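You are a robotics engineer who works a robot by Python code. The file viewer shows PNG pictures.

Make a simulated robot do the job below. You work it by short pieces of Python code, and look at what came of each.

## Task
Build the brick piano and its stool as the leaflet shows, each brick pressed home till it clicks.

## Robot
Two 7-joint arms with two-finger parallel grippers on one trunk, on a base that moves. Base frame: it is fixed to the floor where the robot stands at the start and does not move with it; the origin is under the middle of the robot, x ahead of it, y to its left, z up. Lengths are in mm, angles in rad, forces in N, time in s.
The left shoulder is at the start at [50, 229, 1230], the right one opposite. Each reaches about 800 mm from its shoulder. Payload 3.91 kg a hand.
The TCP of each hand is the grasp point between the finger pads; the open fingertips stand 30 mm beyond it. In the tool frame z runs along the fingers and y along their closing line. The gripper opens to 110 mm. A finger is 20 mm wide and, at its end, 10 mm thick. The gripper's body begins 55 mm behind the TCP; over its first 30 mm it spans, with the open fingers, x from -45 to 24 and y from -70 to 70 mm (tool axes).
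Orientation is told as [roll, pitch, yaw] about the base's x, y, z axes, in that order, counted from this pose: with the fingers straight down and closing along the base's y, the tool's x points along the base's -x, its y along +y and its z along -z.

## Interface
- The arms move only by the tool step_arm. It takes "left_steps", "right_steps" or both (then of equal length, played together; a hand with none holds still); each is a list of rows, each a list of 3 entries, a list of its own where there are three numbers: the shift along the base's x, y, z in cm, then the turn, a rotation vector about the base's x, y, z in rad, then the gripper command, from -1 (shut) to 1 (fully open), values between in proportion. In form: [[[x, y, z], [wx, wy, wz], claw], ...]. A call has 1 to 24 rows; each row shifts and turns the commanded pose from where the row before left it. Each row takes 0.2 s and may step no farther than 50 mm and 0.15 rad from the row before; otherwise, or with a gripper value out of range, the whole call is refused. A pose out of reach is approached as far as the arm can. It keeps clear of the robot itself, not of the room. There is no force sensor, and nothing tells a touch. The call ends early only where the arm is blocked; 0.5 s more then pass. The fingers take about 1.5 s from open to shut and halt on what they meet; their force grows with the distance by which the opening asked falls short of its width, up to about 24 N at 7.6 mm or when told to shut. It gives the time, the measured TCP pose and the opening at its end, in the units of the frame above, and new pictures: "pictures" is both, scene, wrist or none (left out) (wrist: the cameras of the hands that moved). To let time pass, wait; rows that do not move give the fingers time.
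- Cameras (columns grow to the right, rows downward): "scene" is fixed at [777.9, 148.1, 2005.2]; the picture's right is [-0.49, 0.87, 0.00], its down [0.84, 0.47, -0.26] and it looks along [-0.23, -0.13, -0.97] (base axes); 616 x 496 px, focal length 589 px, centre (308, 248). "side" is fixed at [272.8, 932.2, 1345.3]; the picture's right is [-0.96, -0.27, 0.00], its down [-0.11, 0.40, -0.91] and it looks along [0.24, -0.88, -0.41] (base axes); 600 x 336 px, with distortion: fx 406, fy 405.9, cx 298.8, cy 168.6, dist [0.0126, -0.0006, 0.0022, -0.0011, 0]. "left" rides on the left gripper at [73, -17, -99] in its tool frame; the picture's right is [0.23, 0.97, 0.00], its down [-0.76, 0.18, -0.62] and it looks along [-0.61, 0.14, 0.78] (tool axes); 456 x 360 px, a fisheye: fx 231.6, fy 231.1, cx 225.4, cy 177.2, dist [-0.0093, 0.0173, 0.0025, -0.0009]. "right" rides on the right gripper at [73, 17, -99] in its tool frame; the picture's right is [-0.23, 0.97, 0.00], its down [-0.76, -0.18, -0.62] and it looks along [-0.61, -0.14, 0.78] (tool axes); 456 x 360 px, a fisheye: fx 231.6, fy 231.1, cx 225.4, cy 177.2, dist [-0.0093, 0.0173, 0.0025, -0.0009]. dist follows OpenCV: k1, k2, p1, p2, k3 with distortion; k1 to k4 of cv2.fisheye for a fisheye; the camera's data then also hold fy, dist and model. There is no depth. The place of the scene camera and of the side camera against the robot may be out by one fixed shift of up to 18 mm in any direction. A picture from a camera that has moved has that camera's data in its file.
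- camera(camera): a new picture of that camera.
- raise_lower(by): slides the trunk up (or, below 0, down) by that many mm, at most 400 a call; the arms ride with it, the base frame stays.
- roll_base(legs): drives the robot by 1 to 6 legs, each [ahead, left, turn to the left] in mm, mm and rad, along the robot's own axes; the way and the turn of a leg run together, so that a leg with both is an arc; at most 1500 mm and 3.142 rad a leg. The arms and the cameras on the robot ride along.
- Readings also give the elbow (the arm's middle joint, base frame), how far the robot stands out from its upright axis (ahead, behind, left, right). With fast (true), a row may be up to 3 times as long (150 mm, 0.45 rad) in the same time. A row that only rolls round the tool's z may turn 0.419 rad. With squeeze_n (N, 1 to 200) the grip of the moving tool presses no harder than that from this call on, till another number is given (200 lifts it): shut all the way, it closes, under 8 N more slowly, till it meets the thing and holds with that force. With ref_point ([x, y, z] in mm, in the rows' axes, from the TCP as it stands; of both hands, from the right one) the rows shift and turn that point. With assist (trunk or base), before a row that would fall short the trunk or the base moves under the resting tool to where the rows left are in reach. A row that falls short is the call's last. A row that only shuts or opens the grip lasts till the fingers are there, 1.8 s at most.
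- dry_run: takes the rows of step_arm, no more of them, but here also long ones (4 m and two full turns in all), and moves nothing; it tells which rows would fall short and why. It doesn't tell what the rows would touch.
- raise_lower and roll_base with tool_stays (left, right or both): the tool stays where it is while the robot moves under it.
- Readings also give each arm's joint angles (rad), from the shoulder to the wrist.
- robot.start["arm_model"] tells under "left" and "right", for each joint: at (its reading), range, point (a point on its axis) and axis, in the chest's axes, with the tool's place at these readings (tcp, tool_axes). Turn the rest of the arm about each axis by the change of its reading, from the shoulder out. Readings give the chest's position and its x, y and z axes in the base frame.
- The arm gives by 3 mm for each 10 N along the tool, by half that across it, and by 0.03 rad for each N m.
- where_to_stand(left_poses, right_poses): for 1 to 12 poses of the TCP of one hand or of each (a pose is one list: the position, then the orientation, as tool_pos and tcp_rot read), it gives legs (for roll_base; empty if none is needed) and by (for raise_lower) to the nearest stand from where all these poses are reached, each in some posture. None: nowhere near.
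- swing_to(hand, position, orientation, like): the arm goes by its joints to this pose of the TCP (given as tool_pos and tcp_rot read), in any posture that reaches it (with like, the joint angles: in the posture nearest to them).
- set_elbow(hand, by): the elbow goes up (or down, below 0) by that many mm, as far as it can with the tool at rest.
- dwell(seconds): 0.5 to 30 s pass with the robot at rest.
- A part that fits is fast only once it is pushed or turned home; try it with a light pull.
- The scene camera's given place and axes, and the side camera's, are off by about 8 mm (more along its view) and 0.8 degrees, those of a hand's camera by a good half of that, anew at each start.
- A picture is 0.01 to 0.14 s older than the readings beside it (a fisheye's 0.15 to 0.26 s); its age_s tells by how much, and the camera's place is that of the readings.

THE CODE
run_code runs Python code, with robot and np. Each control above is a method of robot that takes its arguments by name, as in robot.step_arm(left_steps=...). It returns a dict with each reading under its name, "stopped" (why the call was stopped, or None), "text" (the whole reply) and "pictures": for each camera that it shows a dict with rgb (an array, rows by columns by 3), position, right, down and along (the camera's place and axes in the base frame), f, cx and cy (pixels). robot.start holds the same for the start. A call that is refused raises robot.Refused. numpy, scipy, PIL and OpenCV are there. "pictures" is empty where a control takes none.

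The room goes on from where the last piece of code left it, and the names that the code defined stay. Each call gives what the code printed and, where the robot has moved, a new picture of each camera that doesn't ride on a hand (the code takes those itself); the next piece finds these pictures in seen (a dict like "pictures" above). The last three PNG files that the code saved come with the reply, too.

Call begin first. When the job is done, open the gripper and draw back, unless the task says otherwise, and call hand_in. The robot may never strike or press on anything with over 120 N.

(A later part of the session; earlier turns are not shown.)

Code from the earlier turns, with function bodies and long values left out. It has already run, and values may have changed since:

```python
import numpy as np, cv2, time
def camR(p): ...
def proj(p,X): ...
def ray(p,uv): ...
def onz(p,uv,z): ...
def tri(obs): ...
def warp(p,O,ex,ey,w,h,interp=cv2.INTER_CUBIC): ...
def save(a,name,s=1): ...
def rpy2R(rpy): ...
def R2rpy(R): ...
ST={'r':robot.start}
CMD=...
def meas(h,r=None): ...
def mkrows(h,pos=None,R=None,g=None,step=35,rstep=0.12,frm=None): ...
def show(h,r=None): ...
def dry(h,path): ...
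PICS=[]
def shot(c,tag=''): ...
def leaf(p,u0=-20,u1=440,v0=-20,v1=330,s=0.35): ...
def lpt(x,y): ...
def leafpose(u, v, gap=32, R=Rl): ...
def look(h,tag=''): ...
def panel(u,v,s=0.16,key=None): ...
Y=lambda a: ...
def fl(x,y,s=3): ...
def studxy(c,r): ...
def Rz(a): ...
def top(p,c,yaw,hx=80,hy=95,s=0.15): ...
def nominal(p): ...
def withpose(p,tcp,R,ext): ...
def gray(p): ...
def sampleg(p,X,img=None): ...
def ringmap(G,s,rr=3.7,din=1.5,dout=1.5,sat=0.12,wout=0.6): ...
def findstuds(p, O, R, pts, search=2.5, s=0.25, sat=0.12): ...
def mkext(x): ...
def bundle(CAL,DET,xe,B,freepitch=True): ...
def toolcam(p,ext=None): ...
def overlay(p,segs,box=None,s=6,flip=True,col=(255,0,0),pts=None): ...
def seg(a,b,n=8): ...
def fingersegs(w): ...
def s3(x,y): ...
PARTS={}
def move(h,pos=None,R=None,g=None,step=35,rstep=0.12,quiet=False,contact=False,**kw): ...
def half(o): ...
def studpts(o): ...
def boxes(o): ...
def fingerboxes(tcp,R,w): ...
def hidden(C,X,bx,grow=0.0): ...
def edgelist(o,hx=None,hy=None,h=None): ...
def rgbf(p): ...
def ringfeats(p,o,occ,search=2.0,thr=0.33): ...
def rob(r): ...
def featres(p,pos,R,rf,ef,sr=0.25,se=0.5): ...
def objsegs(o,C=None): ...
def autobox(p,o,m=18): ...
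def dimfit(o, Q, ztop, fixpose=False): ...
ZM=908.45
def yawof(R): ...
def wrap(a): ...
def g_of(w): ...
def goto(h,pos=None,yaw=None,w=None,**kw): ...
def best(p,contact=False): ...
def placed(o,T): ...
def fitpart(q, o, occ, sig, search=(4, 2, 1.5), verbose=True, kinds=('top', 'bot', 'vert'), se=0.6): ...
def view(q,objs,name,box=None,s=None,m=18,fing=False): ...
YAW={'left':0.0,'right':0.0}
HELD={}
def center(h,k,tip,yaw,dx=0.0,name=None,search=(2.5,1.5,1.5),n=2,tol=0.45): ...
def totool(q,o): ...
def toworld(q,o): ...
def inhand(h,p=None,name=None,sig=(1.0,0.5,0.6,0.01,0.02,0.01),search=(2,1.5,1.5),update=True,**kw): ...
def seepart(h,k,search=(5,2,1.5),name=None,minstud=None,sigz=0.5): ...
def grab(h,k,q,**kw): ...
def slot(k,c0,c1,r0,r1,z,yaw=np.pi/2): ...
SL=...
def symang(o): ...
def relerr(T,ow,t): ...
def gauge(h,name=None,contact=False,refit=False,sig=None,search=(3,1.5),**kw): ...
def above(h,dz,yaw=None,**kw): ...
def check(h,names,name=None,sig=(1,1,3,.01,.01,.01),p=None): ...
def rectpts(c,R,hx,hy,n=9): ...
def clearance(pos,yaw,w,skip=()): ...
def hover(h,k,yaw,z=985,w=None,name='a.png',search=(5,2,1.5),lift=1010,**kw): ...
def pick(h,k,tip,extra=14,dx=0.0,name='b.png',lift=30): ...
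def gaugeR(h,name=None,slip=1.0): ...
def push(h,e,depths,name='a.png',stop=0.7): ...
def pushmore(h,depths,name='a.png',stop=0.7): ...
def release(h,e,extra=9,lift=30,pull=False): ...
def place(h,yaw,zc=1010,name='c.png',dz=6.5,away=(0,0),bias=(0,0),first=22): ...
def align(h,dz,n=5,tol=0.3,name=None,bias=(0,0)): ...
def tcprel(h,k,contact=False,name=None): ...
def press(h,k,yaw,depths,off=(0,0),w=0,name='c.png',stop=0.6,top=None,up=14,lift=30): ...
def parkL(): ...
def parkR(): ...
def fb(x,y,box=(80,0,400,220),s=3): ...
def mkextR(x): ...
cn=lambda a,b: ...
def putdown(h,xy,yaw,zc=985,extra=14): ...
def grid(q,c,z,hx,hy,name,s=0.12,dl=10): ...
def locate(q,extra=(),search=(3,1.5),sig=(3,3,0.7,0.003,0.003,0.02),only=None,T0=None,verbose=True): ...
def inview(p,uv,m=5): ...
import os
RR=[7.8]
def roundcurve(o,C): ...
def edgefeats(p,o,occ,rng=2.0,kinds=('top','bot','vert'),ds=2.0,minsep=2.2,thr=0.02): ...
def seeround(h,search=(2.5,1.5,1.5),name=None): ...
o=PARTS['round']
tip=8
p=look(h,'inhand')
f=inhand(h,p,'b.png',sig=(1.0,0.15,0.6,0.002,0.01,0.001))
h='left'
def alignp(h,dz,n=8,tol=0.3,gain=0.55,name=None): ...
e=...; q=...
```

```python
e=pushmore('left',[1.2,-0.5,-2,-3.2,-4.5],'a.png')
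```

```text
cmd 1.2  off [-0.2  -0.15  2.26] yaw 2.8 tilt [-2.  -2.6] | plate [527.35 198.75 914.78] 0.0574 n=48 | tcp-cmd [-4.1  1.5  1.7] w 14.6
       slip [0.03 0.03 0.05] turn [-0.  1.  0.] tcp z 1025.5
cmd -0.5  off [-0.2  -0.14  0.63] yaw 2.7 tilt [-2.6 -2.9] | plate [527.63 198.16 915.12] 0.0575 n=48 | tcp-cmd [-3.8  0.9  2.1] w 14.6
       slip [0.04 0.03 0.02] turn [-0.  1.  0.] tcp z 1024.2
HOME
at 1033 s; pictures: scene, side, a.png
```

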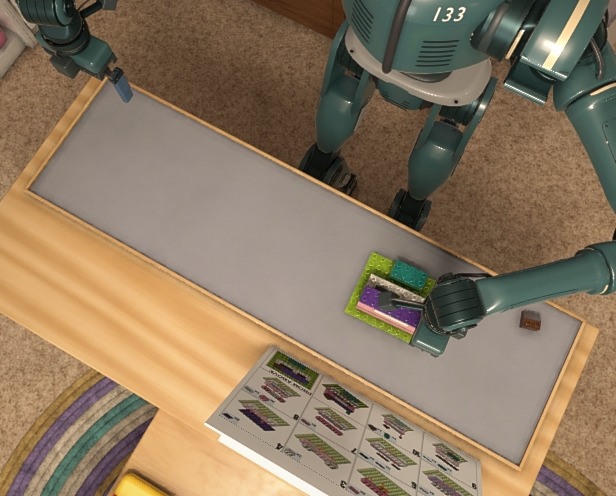

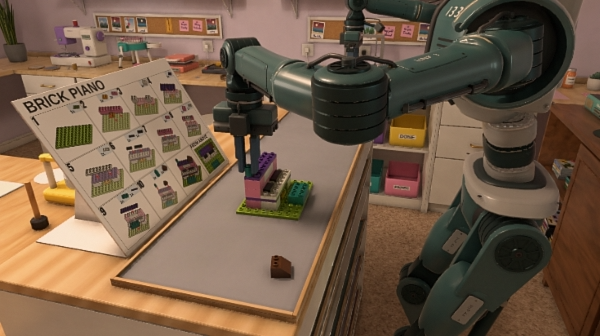

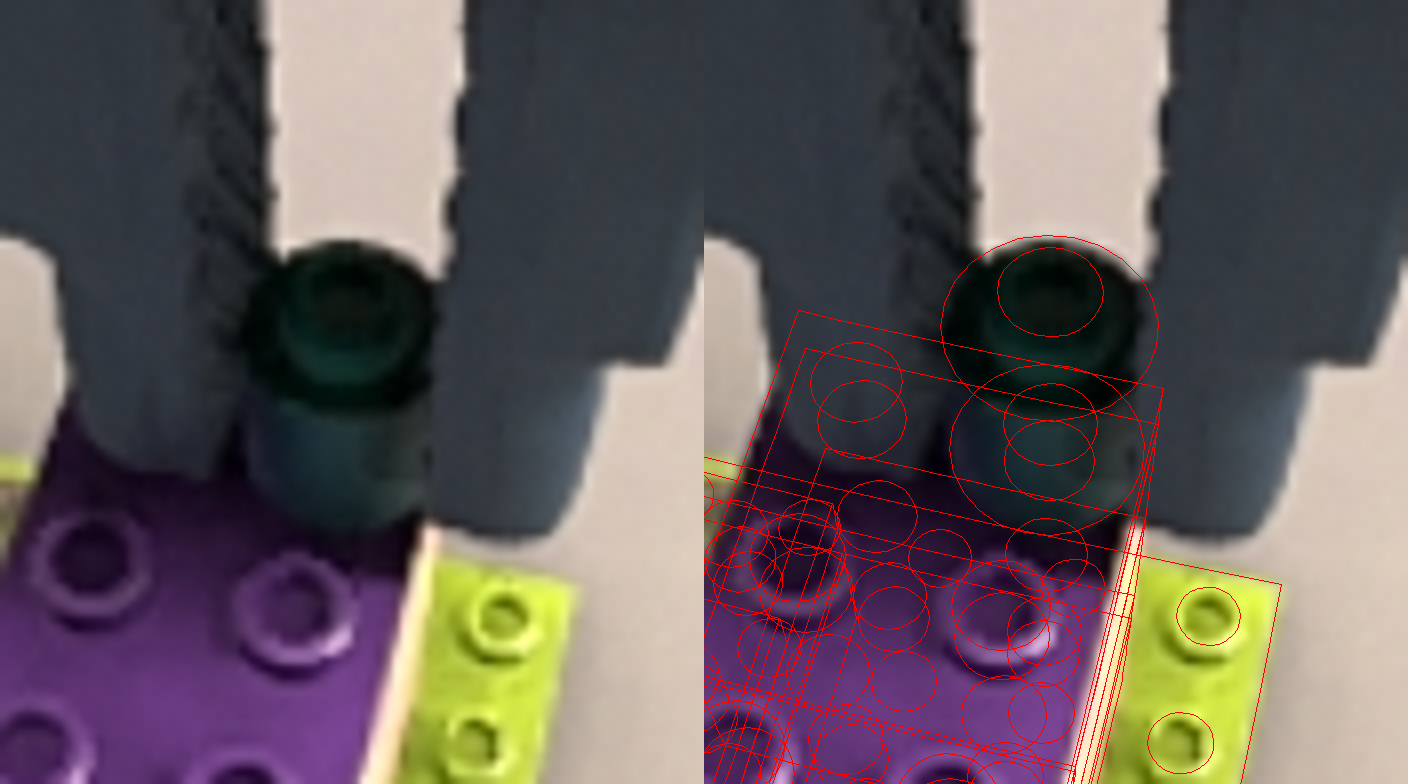

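```python
e=pushmore('left',[-2,-3.5,-5],'a.png',stop=-5)
```

```text
cmd -2  off [-0.21 -0.15  0.3 ] yaw 2.7 tilt [-2.8 -3.7] | plate [527.8  198.2  915.11] 0.0575 n=48 | tcp-cmd [-3.8  0.9  3.3] w 14.6
       slip [0.03 0.03 0.01] turn [-0.  2.  0.] tcp z 1023.9
cmd -3.5  off [-0.19 -0.15  0.24] yaw 2.7 tilt [-2.9 -4.6] | plate [527.72 198.2  915.07] 0.0575 n=48 | tcp-cmd [-3.8  0.9  4.7] w 14.6
       slip [0.02 0.02 0.04] turn [-0.  2.  0.] tcp z 1023.8
cmd -5  off [-0.2  -0.17  0.24] yaw 2.8 tilt [-3.  -5.1] | plate [528.04 197.94 915.07] 0.0594 n=48 | tcp-cmd [-3.9  0.9  6.2] w 14.6
       slip [0.04 0.03 0.04] turn [-0.  2.  0.] tcp z 1023.8
at 1036 s; pictures: scene, side, a.png
```

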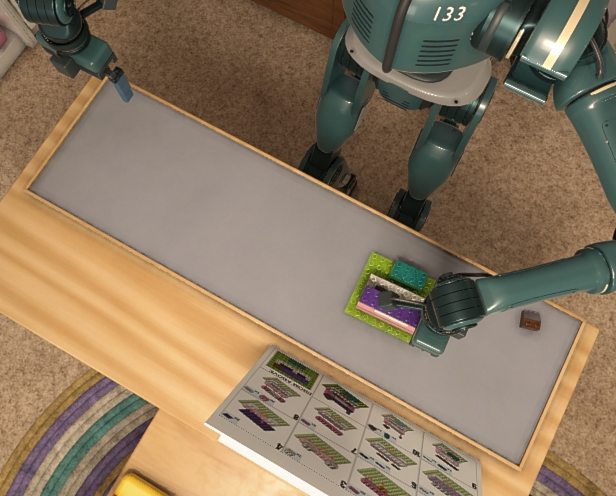

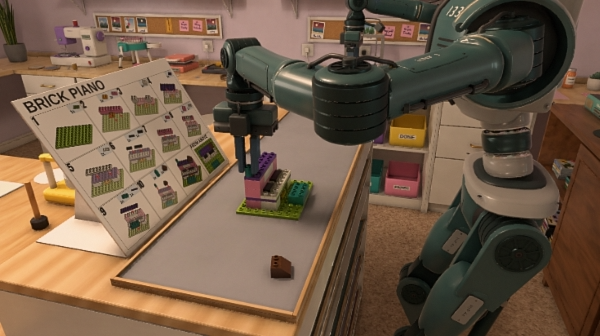

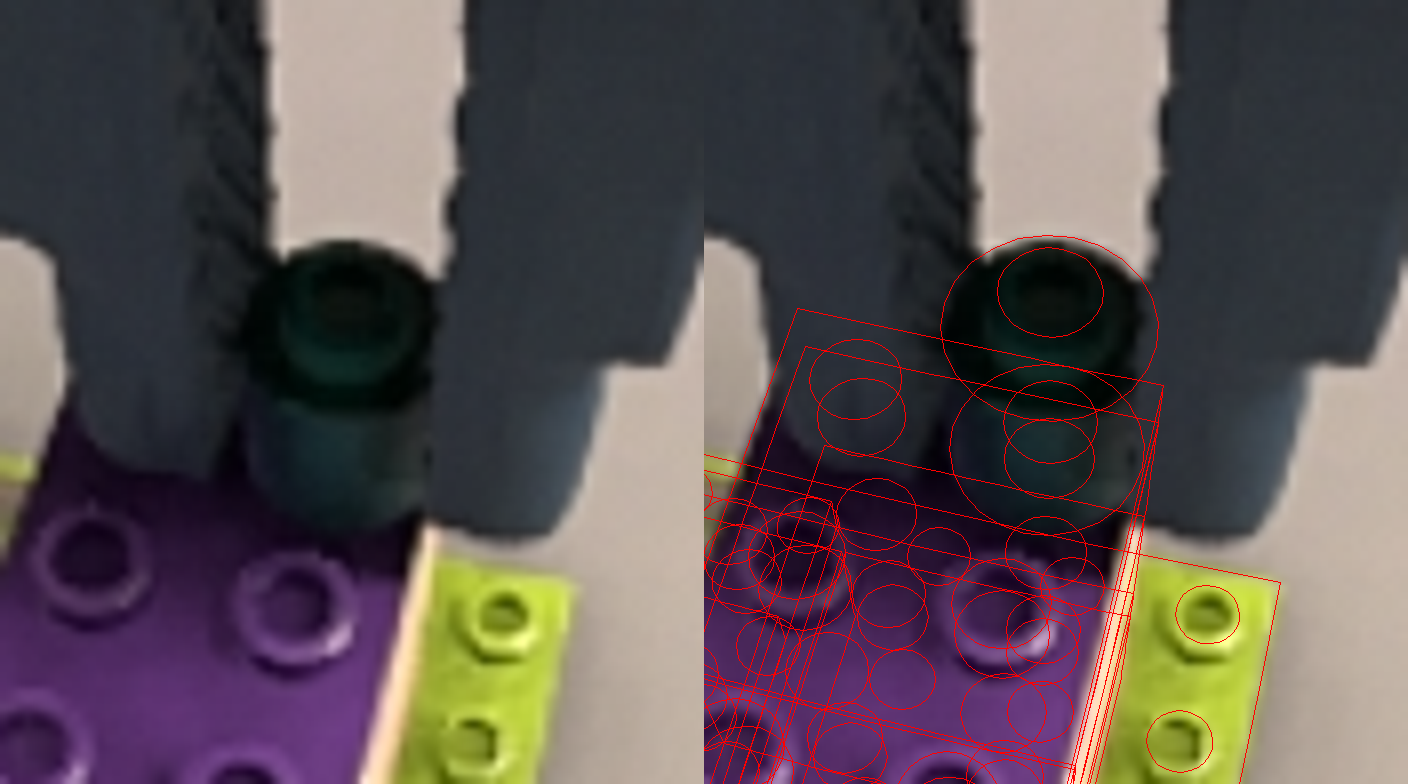

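```python
release('left',e,extra=12,lift=34)
goto('left',w=70,quiet=True)
q,T,F=check('left',['round'],None,sig=(1,1,3,.01,.01,.001))
view(q,[placed(SL['round'],T)],'a.png',m=40)
P=CMD['left'][0]; move('left',[P[0],P[1],1075],quiet=True)
goto('left',[450,425,1060],0.27,w=75,quiet=True)
goto('left',[446,428,985],0.27,quiet=True)
q=best(look('left','slope'))
grid(q,(446,428),ZM+19.2+4.55,40,40,'b.png',s=0.1)
view(q,[dict(PARTS['slope'],pos=np.array([*PARTS['slope']['pos'][:2],ZM]))],'c.png',m=30)
```

```text
plate [529.98 197.82 914.31] yaw 0.0582 tilt [ 1.4 -1.5] studs 54 rms 0.10px
  CHECK round off [-0.21 -0.27 -0.34] yaw -0.0 tilt [ 1.1 -0. ] studs 1 edges 25 sdz 1.35
at 1045 s; pictures: scene, side, a.png, b.png, c.png
```

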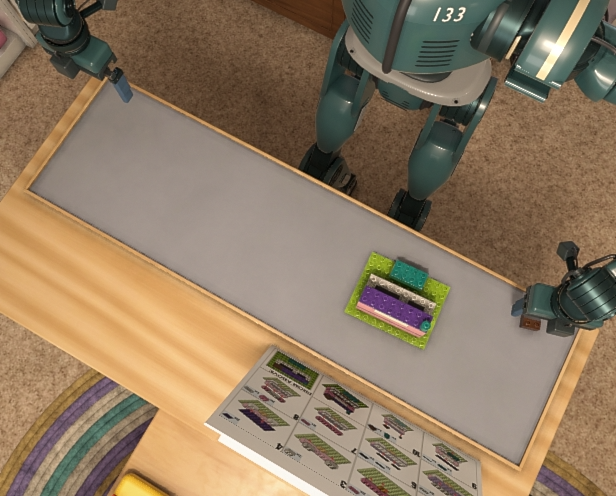

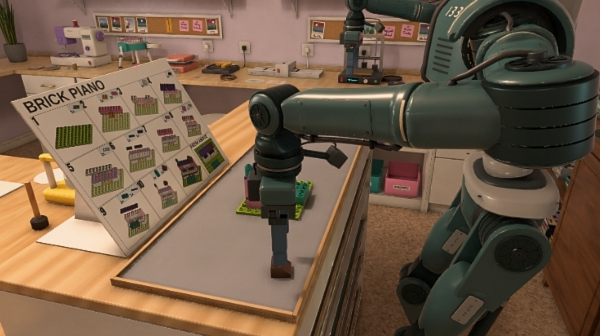

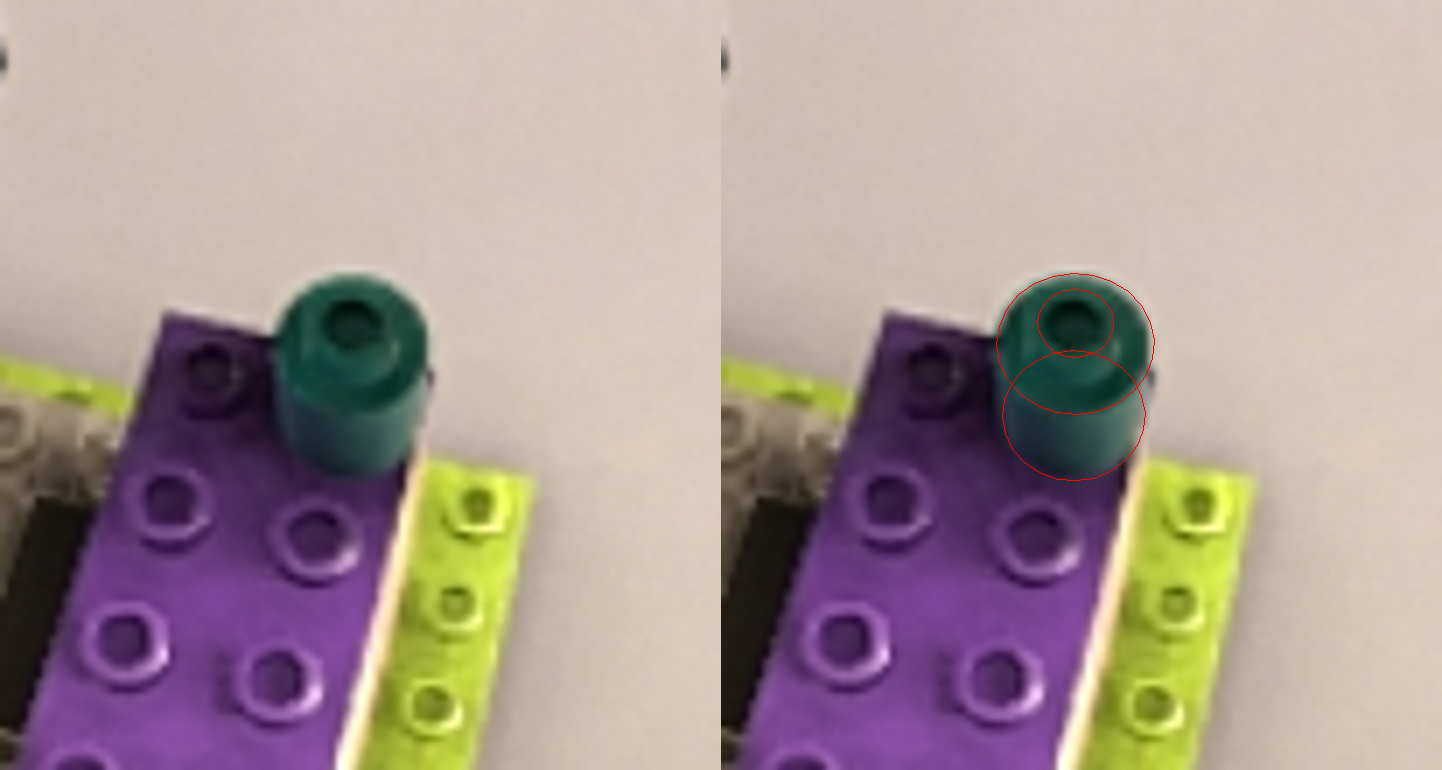

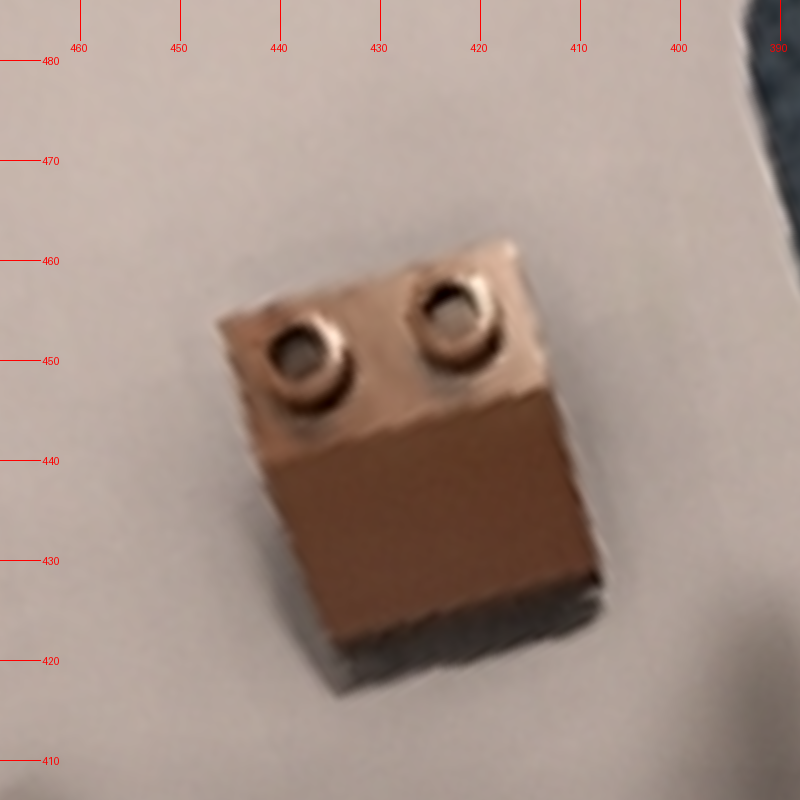

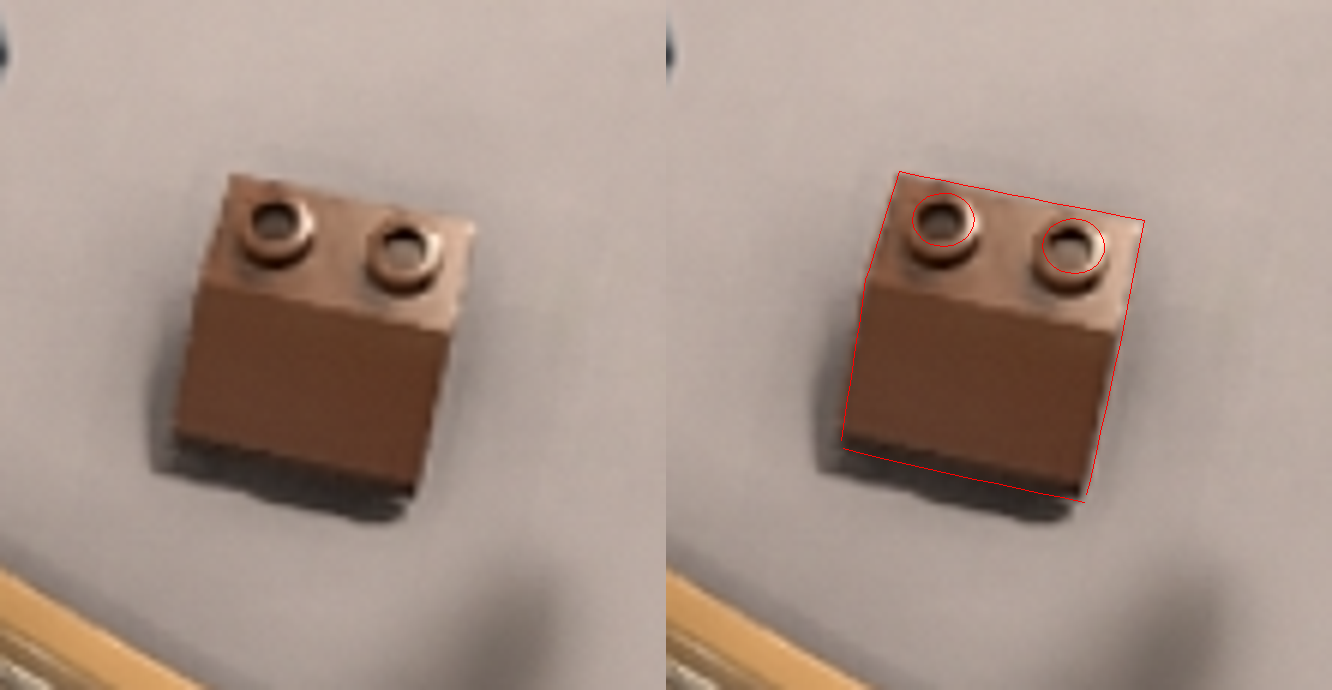

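```python
src='''
if '_edgelist' not in globals(): _edgelist=edgelist
SLP=dict(cx=0.0,lip=3.4)
def edgelist(o,hx=None,hy=None,h=None):
    if o['name']!='slope': return _edgelist(o,hx,hy,h)
    hx,hy=half(o); h=o['h']; ex,ey,ez=np.eye(3); lip=SLP['lip']; cx=SLP['cx']; E=[]
    ns=np.array([h-lip,0,hx-cx]); ns/=np.linalg.norm(ns)
    for s in (1,-1):
        E+=[([-hx,s*hy,h],[cx,s*hy,h],ez,s*ey,'top'),([cx,s*hy,h],[hx,s*hy,lip],ns,s*ey,'top'),([-hx,s*hy,0],[hx,s*hy,0],-ez,s*ey,'bot'),([-hx,s*hy,0],[-hx,s*hy,h],-ex,s*ey,'vert')]
    E+=[([-hx,-hy,h],[-hx,hy,h],ez,-ex,'top'),([-hx,-hy,0],[-hx,hy,0],-ez,-ex,'bot'),([cx,-hy,h],[cx,hy,h],ez,ns,'top'),([hx,-hy,lip],[hx,hy,lip],ns,ex,'top')]
    return E
'''
open('lib19.py','w').write(src); exec(src)
o=PARTS['slope']; o['pos'][2]=ZM
occ=fingerboxes(q['tcp'],q['R'],q['w'])
for cx in (-0.4,0,0.4):
  for lip in (2.5,3.4,4.3):
    SLP.update(cx=cx,lip=lip); print(cx,lip,end='')
    f=fitpart(q,o,occ,(3,3,0.5,.003,.003,.1),(2.5,2,1.5))
SLP.update(cx=0,lip=3.4)
f=fitpart(q,o,occ,(3,3,0.5,.003,.003,.1),(2.5,2,1.5))
ef=f['fe'][1]; r=((proj(q,f['pos']+ef['P']@f['R'].T)-ef['uv'])*ef['n']).sum(1)
for i in np.unique(ef['e']): print(i,(ef['e']==i).sum(),r[ef['e']==i].mean().round(2),r[ef['e']==i].std().round(2),ef['n'][ef['e']==i][0].round(1))
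view(q,[f],'a.png',m=15)
```

```text
-0.4 2.5  slope pos [445.11 428.53 908.4 ] d [-0.46  0.19 -0.05] turn(mrad) [-0.   0.5 -6.2] studs 2 edges 74 rms 0.45 sd [0.19 0.11 0.39] [3.  3.  6.6]
-0.4 3.4  slope pos [445.37 428.62 908.06] d [-0.21  0.28 -0.39] turn(mrad) [-0.1 -0.4 -9.9] studs 2 edges 73 rms 0.69 sd [0.2  0.12 0.4 ] [3.  3.  6.8]
-0.4 4.3  slope pos [445.69 428.74 907.62] d [ 0.11  0.4  -0.83] turn(mrad) [ 0.2 -1.  -5.6] studs 2 edges 79 rms 0.75 sd [0.19 0.11 0.39] [3.  3.  6.8]
0 2.5  slope pos [445.4  428.63 908.18] d [-0.17  0.29 -0.27] turn(mrad) [-0.3  0.9 -5.9] studs 2 edges 72 rms 0.53 sd [0.19 0.11 0.39] [3.  3.  6.7]
0 3.4  slope pos [445.89 428.82 907.53] d [ 0.31  0.48 -0.92] turn(mrad) [ 0.2 -0.5 -4. ] studs 2 edges 79 rms 0.76 sd [0.19 0.11 0.39] [3.  3.  6.7]
0 4.3  slope pos [445.95 428.83 907.44] d [ 0.37  0.49 -1.01] turn(mrad) [ 0.2 -0.6 -3.1] studs 2 edges 79 rms 0.67 sd [0.18 0.11 0.39] [3.  3.  6.6]
0.4 2.5  slope pos [446.01 428.87 907.6 ] d [ 0.44  0.53 -0.85] turn(mrad) [-0.   0.2 -5. ] studs 2 edges 76 rms 0.78 sd [0.19 0.11 0.4 ] [3.  3.  6.9]
0.4 3.4  slope pos [446.19 428.93 907.37] d [ 0.61  0.59 -1.08] turn(mrad) [ 0.1 -0.3 -3.9] studs 2 edges 79 rms 0.75 sd [0.19 0.11 0.39] [3.  3.  6.8]
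0.4 4.3  slope pos [446.24 428.93 907.28] d [ 0.66  0.59 -1.17] turn(mrad) [ 0.2 -0.2 -0.7] studs 2 edges 79 rms 0.62 sd [0.17 0.11 0.38] [3.  3.  6.5]
  slope pos [445.89 428.82 907.53] d [ 0.31  0.48 -0.92] turn(mrad) [ 0.2 -0.5 -4. ] studs 2 edges 79 rms 0.76 sd [0.19 0.11 0.39] [3.  3.  6.7]
0 7 -0.18 0.2 [1.  0.2]
1 10 0.08 0.16 [1.  0.2]
4 7 0.18 0.15 [1.  0.3]
5 10 -0.15 0.16 [1.  0.2]
8 15 -0.29 0.27 [ 0.2 -1. ]
10 15 -0.11 0.21 [ 0.2 -1. ]
11 15 1.14 0.63 [ 0.2 -1. ]
at 1045 s; pictures: a.png
```

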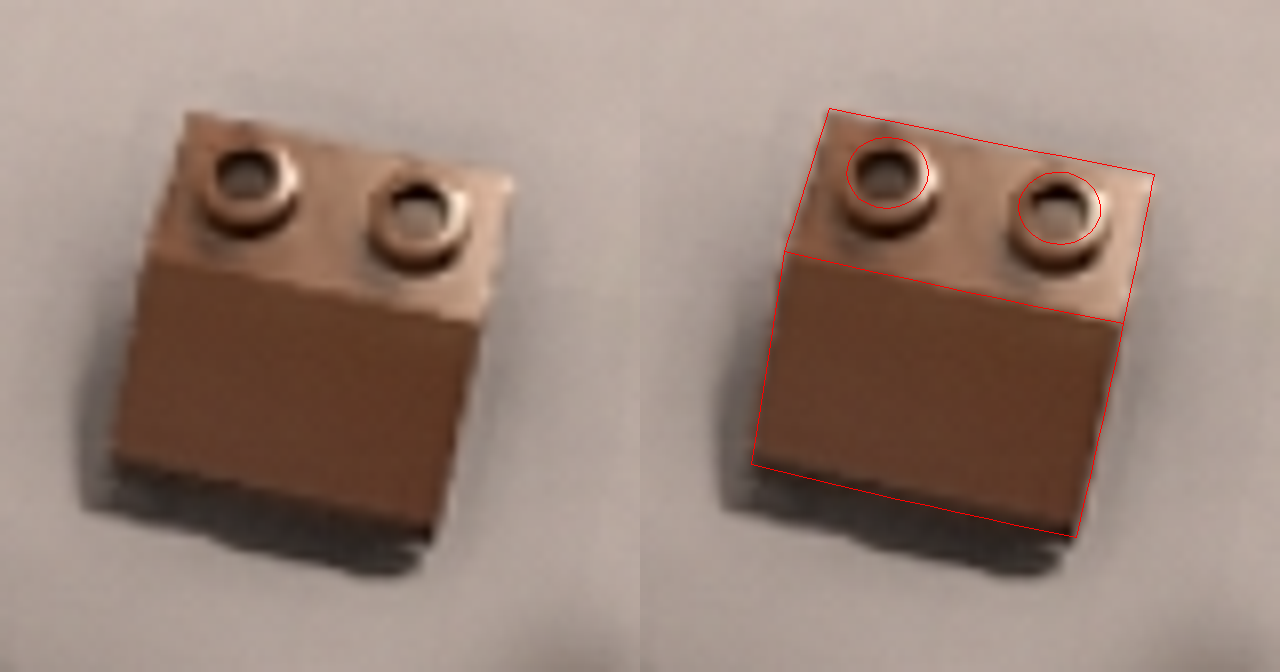

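```python
for cx in (-0.4,-0.2,0):
  for lip in (5.5,6.4,7.3):
    SLP.update(cx=cx,lip=lip); print(cx,lip,end='')
    f=fitpart(q,o,occ,(3,3,0.5,.003,.003,.1),(2.5,2,1.5))
    ef=f['fe'][1]; r=((proj(q,f['pos']+ef['P']@f['R'].T)-ef['uv'])*ef['n']).sum(1)
    print('      ',[(int(i),float(r[ef['e']==i].mean().round(2))) for i in np.unique(ef['e'])])
```

```text
-0.4 5.5  slope pos [445.8  428.76 907.47] d [ 0.22  0.42 -0.98] turn(mrad) [ 0.2 -0.9 -1.2] studs 2 edges 79 rms 0.59 sd [0.18 0.11 0.38] [3.  3.  6.5]
       [(0, -0.19), (1, -0.0), (4, 0.15), (5, -0.03), (8, -0.13), (10, -0.45), (11, 0.63)]
-0.4 6.4  slope pos [445.7 428.7 907.6] d [ 0.12  0.36 -0.85] turn(mrad) [ 0.1 -0.6 -0.7] studs 2 edges 77 rms 0.48 sd [0.17 0.11 0.37] [3.  3.  6.4]
       [(0, -0.23), (1, -0.05), (4, 0.15), (5, 0.04), (8, -0.08), (10, -0.38), (11, 0.36)]
-0.4 7.3  slope pos [445.53 428.62 907.79] d [-0.04  0.28 -0.66] turn(mrad) [-0.1 -0.3 -0.5] studs 2 edges 77 rms 0.42 sd [0.16 0.11 0.37] [3.  3.  6.3]
       [(0, -0.27), (1, -0.11), (4, 0.15), (5, 0.13), (8, -0.01), (10, -0.28), (11, 0.15)]
-0.2 5.5  slope pos [445.87 428.79 907.44] d [ 0.29  0.45 -1.01] turn(mrad) [ 0.2 -0.7 -0.1] studs 2 edges 79 rms 0.52 sd [0.17 0.11 0.37] [3.  3.  6.3]
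       [(0, -0.17), (1, -0.01), (4, 0.16), (5, -0.04), (8, -0.2), (10, -0.28), (11, 0.54)]
-0.2 6.4  slope pos [445.75 428.72 907.59] d [ 0.17  0.38 -0.86] turn(mrad) [-0.  -0.3  0.5] studs 2 edges 77 rms 0.41 sd [0.17 0.11 0.37] [3.  3.  6.3]
       [(0, -0.21), (1, -0.06), (4, 0.16), (5, 0.04), (8, -0.15), (10, -0.21), (11, 0.29)]
-0.2 7.3  slope pos [445.58 428.63 907.82] d [ 0.    0.29 -0.63] turn(mrad) [-0.2  0.1  0.4] studs 2 edges 77 rms 0.37 sd [0.16 0.11 0.37] [3.  3.  6.2]
       [(0, -0.27), (1, -0.12), (4, 0.16), (5, 0.14), (8, -0.08), (10, -0.11), (11, 0.08)]
0 5.5  slope pos [445.95 428.81 907.42] d [ 0.38  0.47 -1.03] turn(mrad) [ 0.1 -0.4  0.7] studs 2 edges 77 rms 0.48 sd [0.17 0.11 0.38] [3.  3.  6.4]
       [(0, -0.16), (1, -0.01), (4, 0.16), (5, -0.06), (8, -0.29), (10, -0.13), (11, 0.45)]
0 6.4  slope pos [445.8  428.73 907.6 ] d [ 0.23  0.39 -0.85] turn(mrad) [-0.2  0.1  1.4] studs 2 edges 77 rms 0.38 sd [0.16 0.11 0.37] [3.  3.  6.2]
       [(0, -0.2), (1, -0.07), (4, 0.17), (5, 0.04), (8, -0.22), (10, -0.04), (11, 0.21)]
0 7.3  slope pos [445.62 428.64 907.83] d [ 0.05  0.3  -0.62] turn(mrad) [-0.4  0.4  1.1] studs 2 edges 77 rms 0.37 sd [0.16 0.11 0.37] [3.  3.  6.1]
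       [(0, -0.26), (1, -0.13), (4, 0.18), (5, 0.14), (8, -0.15), (10, 0.07), (11, 0.0)]
at 1045 s; pictures: none, as the robot has not moved
```

```python
SLP.update(cx=-0.1,lip=7.4)
q,f=seepart('left','slope',(2.5,2,1.5),'a.png',sigz=0.3)
print(clearance(PARTS['slope']['pos'],0.27,46,['slope']))
f=pick('left','slope',6,name='b.png')
print(HELD['left']['pos'],HELD['left']['R'].round(3),YAW)
```

```text
slope pos [446.02 428.13 908.21] d [ 0.44 -0.21 -0.24] turn(mrad) [-0.4  0.4  1.5] studs 2 edges 77 rms 0.37 sd [0.13 0.09 0.26] [3.  3.  6.2]
[(29.6, 'rim'), (121.0, 'base')]
  slope pos [445.96 428.63 907.97] d [-0.05  0.5  -0.48] turn(mrad) [-0.2  0.8 -7.2] studs 2 edges 77 rms 0.34 sd [0.16 0.1  0.33] [3.  2.9 5.8]
  slope pos [446.6  427.49 907.54] d [ 0.65 -1.13 -0.91] turn(mrad) [-0.2  0.9  2.2] studs 2 edges 77 rms 0.45 sd [0.16 0.1  0.28] [3.  2.9 5.6]
  corr [ 0.98 -0.24 -0.5 ] 0.0018
  slope pos [446.28 428.25 907.63] d [-0.31  0.76 -0.82] turn(mrad) [-0.2  0.9  1.9] studs 2 edges 77 rms 0.42 sd [0.16 0.1  0.28] [3.  2.9 5.4]
  corr [-0.77 -0.22 -0.59] 0.003
  slope pos [446.01 428.24 907.43] d [-0.26  0.   -1.02] turn(mrad) [-0.3  0.7  2.5] studs 2 edges 77 rms 0.40 sd [0.16 0.1  0.27] [3.  2.9 5.3]
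  corr [-0.01  0.35  0.49] 0.0043
left t=1051.5 pos=[442.7 428.7 944.6] rot=[0.001, 0.002, 0.275] w=30.4 err=[-4.9  0.5  1.3] rerr=[ 0.     0.002 -0.   ] stop=None
  slope pos [-2.000e-02 -4.900e-01  3.551e+01] d [-0.06 -0.41  0.01] turn(mrad) [ 8.3 17.2  7.2] studs 2 edges 43 rms 0.35 sd [0.37 0.26 0.52] [30.1 12.9 21.8]
  slope pos [-0.52 -0.13 35.91] d [-0.4  -0.13  0.4 ] turn(mrad) [-0.4  0.8  1.3] studs 2 edges 46 rms 0.45 sd [0.27 0.1  0.39] [2.  2.9 3.5]
[-0.51954254 -0.12917102 35.90631326] [[ 1.     0.001 -0.001]
 [ 0.001 -1.    -0.   ]
 [-0.001  0.    -1.   ]] {'left': 0.27543647926939663, 'right': 0.0}
at 1053 s; pictures: scene, side, a.png, b.png
```

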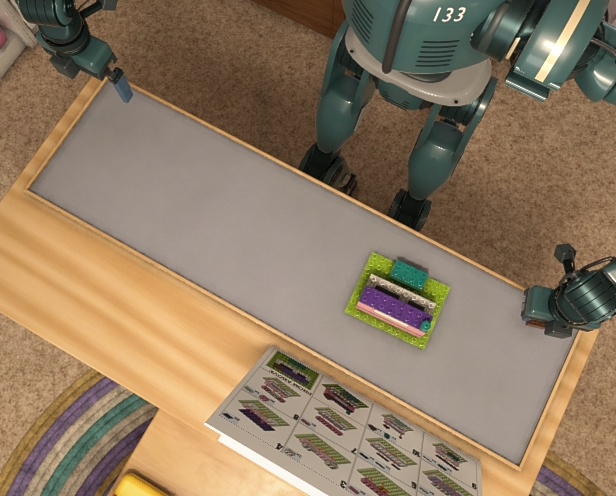

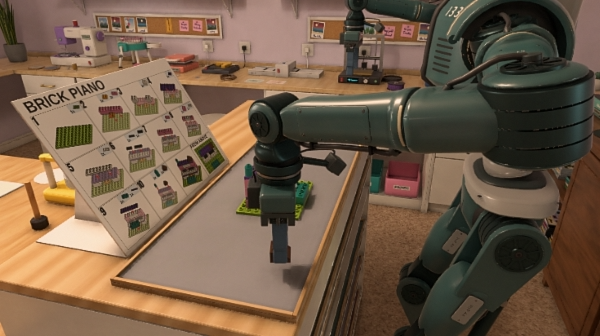

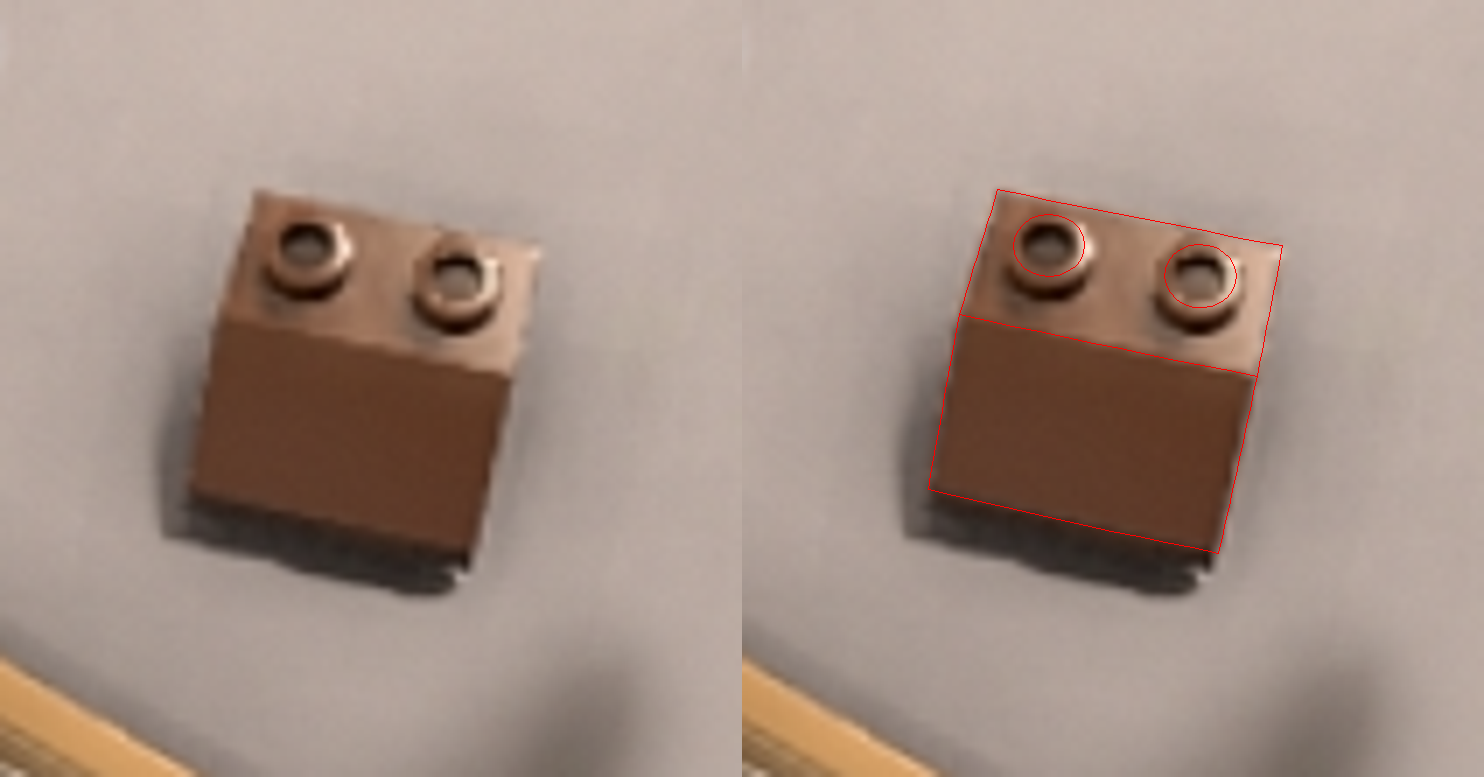

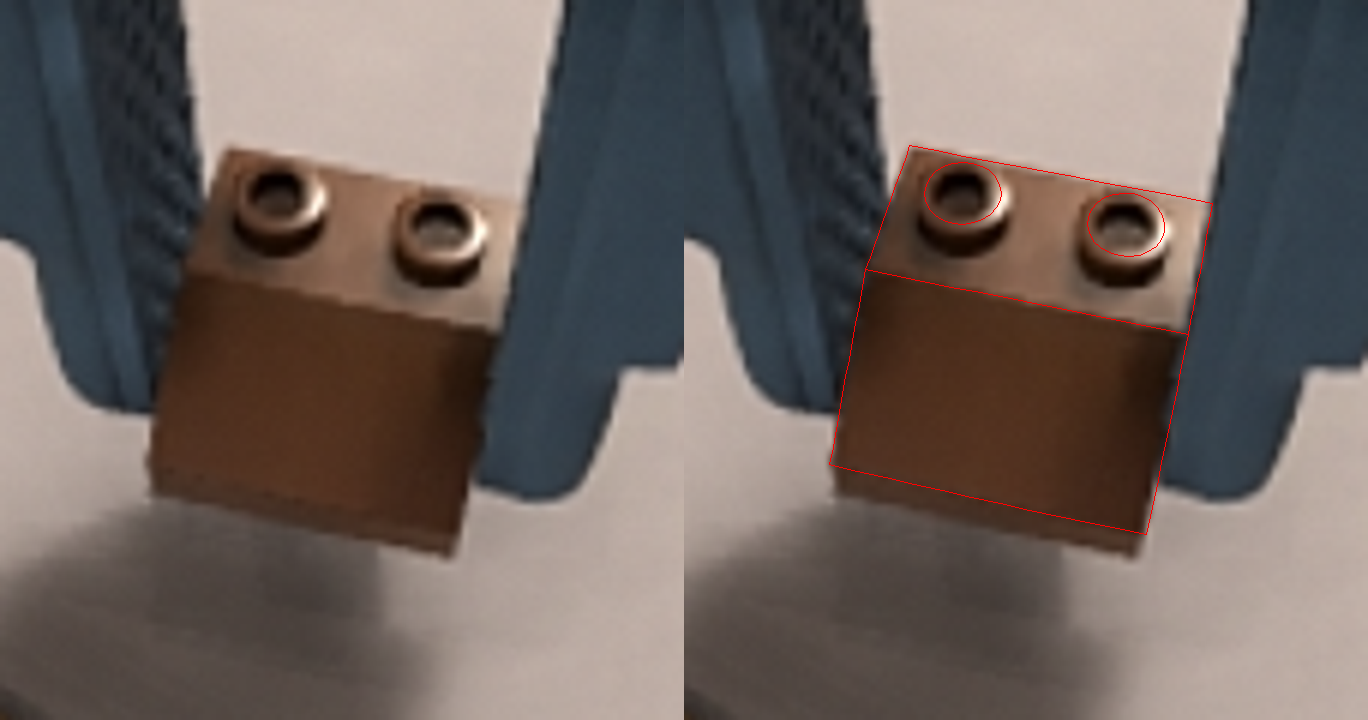

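```python
_el2=edgelist
def edgelist(o,hx=None,hy=None,h=None):
    E=_el2(o,hx,hy,h)
    if o['name']=='slope':
        hx,hy=half(o); E=E+[([hx,-hy,0],[hx,hy,0],-np.eye(3)[2],np.eye(3)[0],'bot')]
    return E
p=look('left','inhand'); qq=toolcam(p)
for lip in (5.6,6.4,7.4):
    SLP.update(lip=lip)
    f=inhand('left',p,sig=(1,0.15,0.25,.002,.02,.004),update=False)
    ef=f['fe'][1]; r=((proj(qq,f['pos']+ef['P']@f['R'].T)-ef['uv'])*ef['n']).sum(1)
    print(lip,[(int(i),int((ef['e']==i).sum()),float(r[ef['e']==i].mean().round(2))) for i in np.unique(ef['e'])])
SLP.update(lip=6.4)
f=inhand('left',p,'b.png',sig=(1,0.15,0.25,.002,.006,.004)); f['ref']=dict(f)
```

```text
slope pos [-0.69 -0.19 36.13] d [-0.21 -0.06  0.22] turn(mrad) [-0.1  4.5 -0.2] studs 2 edges 61 rms 0.45 sd [0.16 0.09 0.22] [ 2.  10.   3.4]
5.6 [(1, 1, -0.49), (5, 1, -0.52), (8, 15, -0.14), (10, 15, -0.05), (11, 14, 0.81), (12, 15, 0.12)]
  slope pos [-0.61 -0.2  36.07] d [-0.14 -0.07  0.16] turn(mrad) [-0.2  5.4  0.4] studs 2 edges 61 rms 0.37 sd [0.16 0.09 0.22] [ 2.  10.   3.4]
6.4 [(1, 1, -0.51), (5, 1, -0.29), (8, 15, -0.1), (10, 15, -0.02), (11, 14, 0.42), (12, 15, 0.19)]
  slope pos [-0.53 -0.2  36.01] d [-0.06 -0.07  0.1 ] turn(mrad) [-0.2  5.6  1.1] studs 2 edges 62 rms 0.38 sd [0.16 0.09 0.22] [ 2.  10.1  3.4]
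7.4 [(1, 2, -0.5), (5, 1, 0.03), (8, 14, -0.07), (10, 15, 0.04), (11, 15, -0.04), (12, 15, 0.27)]
  slope pos [-0.66 -0.2  36.07] d [-0.16 -0.07  0.16] turn(mrad) [-0.2  1.5  0.4] studs 2 edges 61 rms 0.38 sd [0.15 0.09 0.22] [2.  5.3 3.4]
at 1054 s; pictures: scene, side, b.png
```

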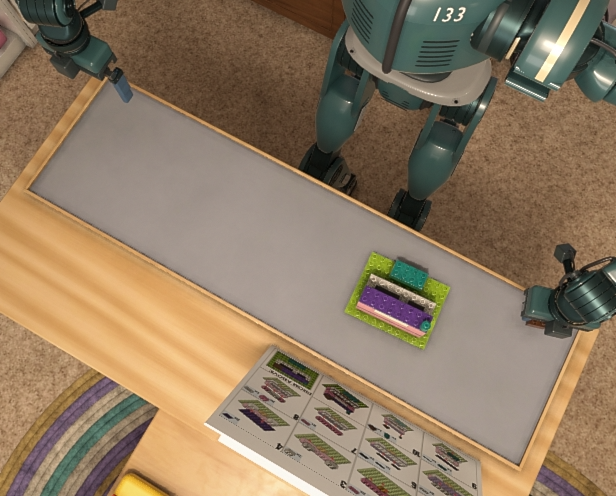

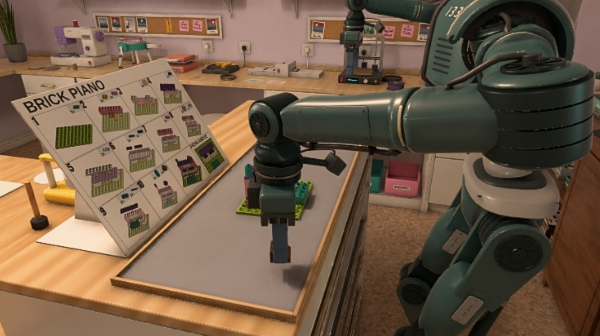

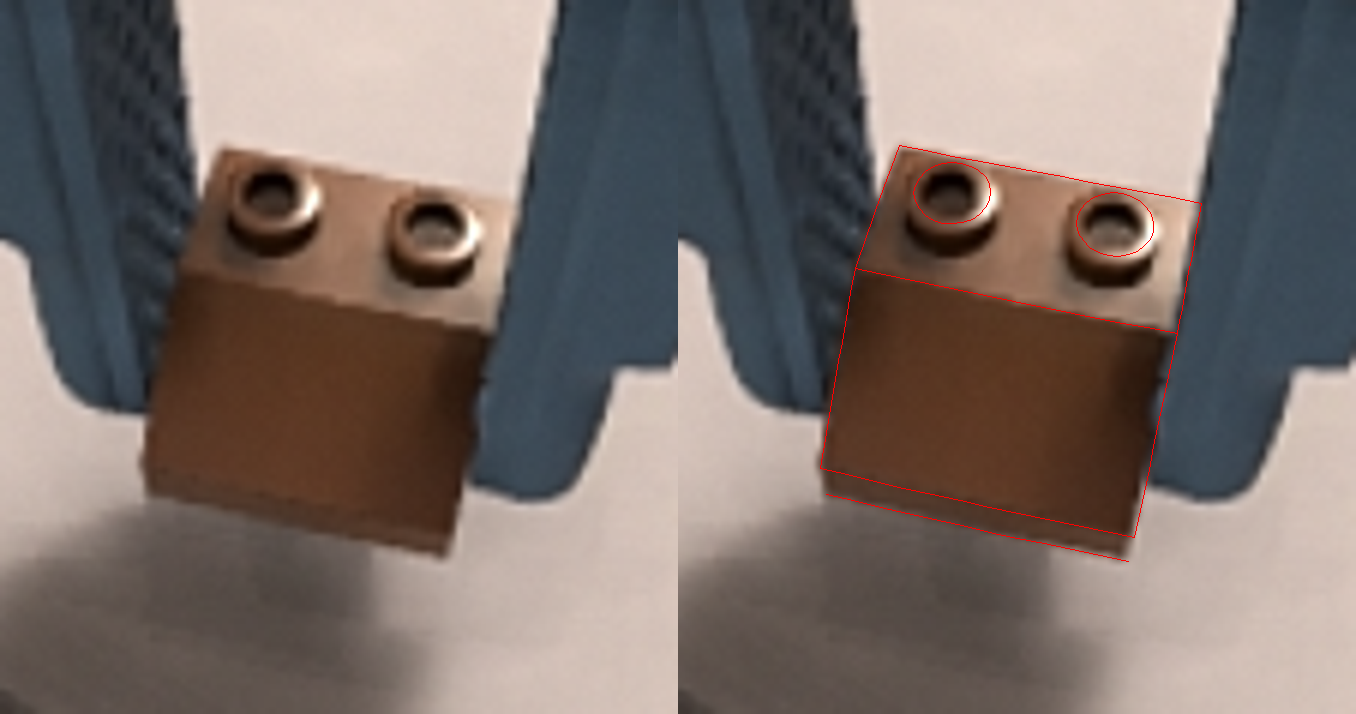

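```python
SLP.update(lip=7.0)
print([(p['id'],p['cam'],p['tag'],np.round(p['position']).tolist()) for p in PICS[:40]])
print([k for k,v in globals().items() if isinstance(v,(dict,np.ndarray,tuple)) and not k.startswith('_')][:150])
print(os.listdir('pics')[:30])
```

```text
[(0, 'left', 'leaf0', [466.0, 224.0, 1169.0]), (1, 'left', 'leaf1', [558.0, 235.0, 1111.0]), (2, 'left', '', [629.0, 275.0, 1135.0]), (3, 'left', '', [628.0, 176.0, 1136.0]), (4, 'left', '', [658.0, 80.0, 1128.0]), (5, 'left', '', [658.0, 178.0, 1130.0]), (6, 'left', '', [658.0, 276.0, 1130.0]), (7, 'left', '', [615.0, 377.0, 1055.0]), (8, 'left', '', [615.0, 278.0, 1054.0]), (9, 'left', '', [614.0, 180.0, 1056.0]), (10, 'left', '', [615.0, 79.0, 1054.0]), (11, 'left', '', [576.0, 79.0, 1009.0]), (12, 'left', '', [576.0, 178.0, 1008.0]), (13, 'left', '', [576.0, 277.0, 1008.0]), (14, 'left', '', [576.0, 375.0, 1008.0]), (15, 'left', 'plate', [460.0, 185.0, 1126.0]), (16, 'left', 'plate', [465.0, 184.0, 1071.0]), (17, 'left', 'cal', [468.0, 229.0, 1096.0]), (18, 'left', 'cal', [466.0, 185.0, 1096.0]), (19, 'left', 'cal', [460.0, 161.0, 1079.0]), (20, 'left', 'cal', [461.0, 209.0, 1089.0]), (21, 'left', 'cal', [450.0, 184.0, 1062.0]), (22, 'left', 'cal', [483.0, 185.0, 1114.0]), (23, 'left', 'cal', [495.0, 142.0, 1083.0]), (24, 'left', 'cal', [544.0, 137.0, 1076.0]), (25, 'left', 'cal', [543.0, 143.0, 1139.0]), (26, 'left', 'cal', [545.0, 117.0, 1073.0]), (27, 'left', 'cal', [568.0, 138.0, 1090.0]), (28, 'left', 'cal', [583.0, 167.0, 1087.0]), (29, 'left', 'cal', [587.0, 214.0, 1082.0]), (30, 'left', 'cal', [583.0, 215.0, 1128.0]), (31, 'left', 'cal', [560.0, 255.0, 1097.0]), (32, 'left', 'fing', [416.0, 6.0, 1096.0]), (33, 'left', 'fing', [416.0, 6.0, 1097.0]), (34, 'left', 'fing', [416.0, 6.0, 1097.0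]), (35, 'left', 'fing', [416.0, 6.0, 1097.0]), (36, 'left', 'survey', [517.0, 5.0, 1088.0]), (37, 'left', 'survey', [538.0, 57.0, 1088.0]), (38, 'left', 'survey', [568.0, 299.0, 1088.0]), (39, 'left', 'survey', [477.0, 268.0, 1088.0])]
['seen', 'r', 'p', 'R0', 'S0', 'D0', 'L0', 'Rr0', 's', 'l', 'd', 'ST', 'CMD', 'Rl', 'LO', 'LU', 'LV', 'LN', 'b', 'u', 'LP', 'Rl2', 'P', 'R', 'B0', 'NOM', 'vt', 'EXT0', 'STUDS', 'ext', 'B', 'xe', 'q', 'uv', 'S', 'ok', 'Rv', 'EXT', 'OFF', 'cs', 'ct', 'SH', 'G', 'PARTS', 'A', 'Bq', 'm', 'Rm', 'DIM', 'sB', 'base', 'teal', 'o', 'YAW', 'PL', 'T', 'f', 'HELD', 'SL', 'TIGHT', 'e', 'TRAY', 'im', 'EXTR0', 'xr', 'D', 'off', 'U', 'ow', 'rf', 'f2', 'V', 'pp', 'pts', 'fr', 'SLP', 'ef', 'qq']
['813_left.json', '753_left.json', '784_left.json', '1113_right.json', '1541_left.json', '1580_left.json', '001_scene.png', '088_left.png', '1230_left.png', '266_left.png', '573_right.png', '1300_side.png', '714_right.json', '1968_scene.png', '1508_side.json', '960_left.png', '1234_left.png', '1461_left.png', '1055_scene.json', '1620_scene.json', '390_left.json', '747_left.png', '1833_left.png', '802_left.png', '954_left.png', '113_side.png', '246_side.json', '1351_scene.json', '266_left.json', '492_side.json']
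at 1054 s; pictures: none, as the robot has not moved
```

```python
for i,n in ((11,'a.png'),(12,'b.png'),(13,'c.png')):
    save(PICS[i]['rgb'][::-1,::-1][110:],n,3)
```

```text
at 1054 s; pictures: a.png, b.png, c.png
```

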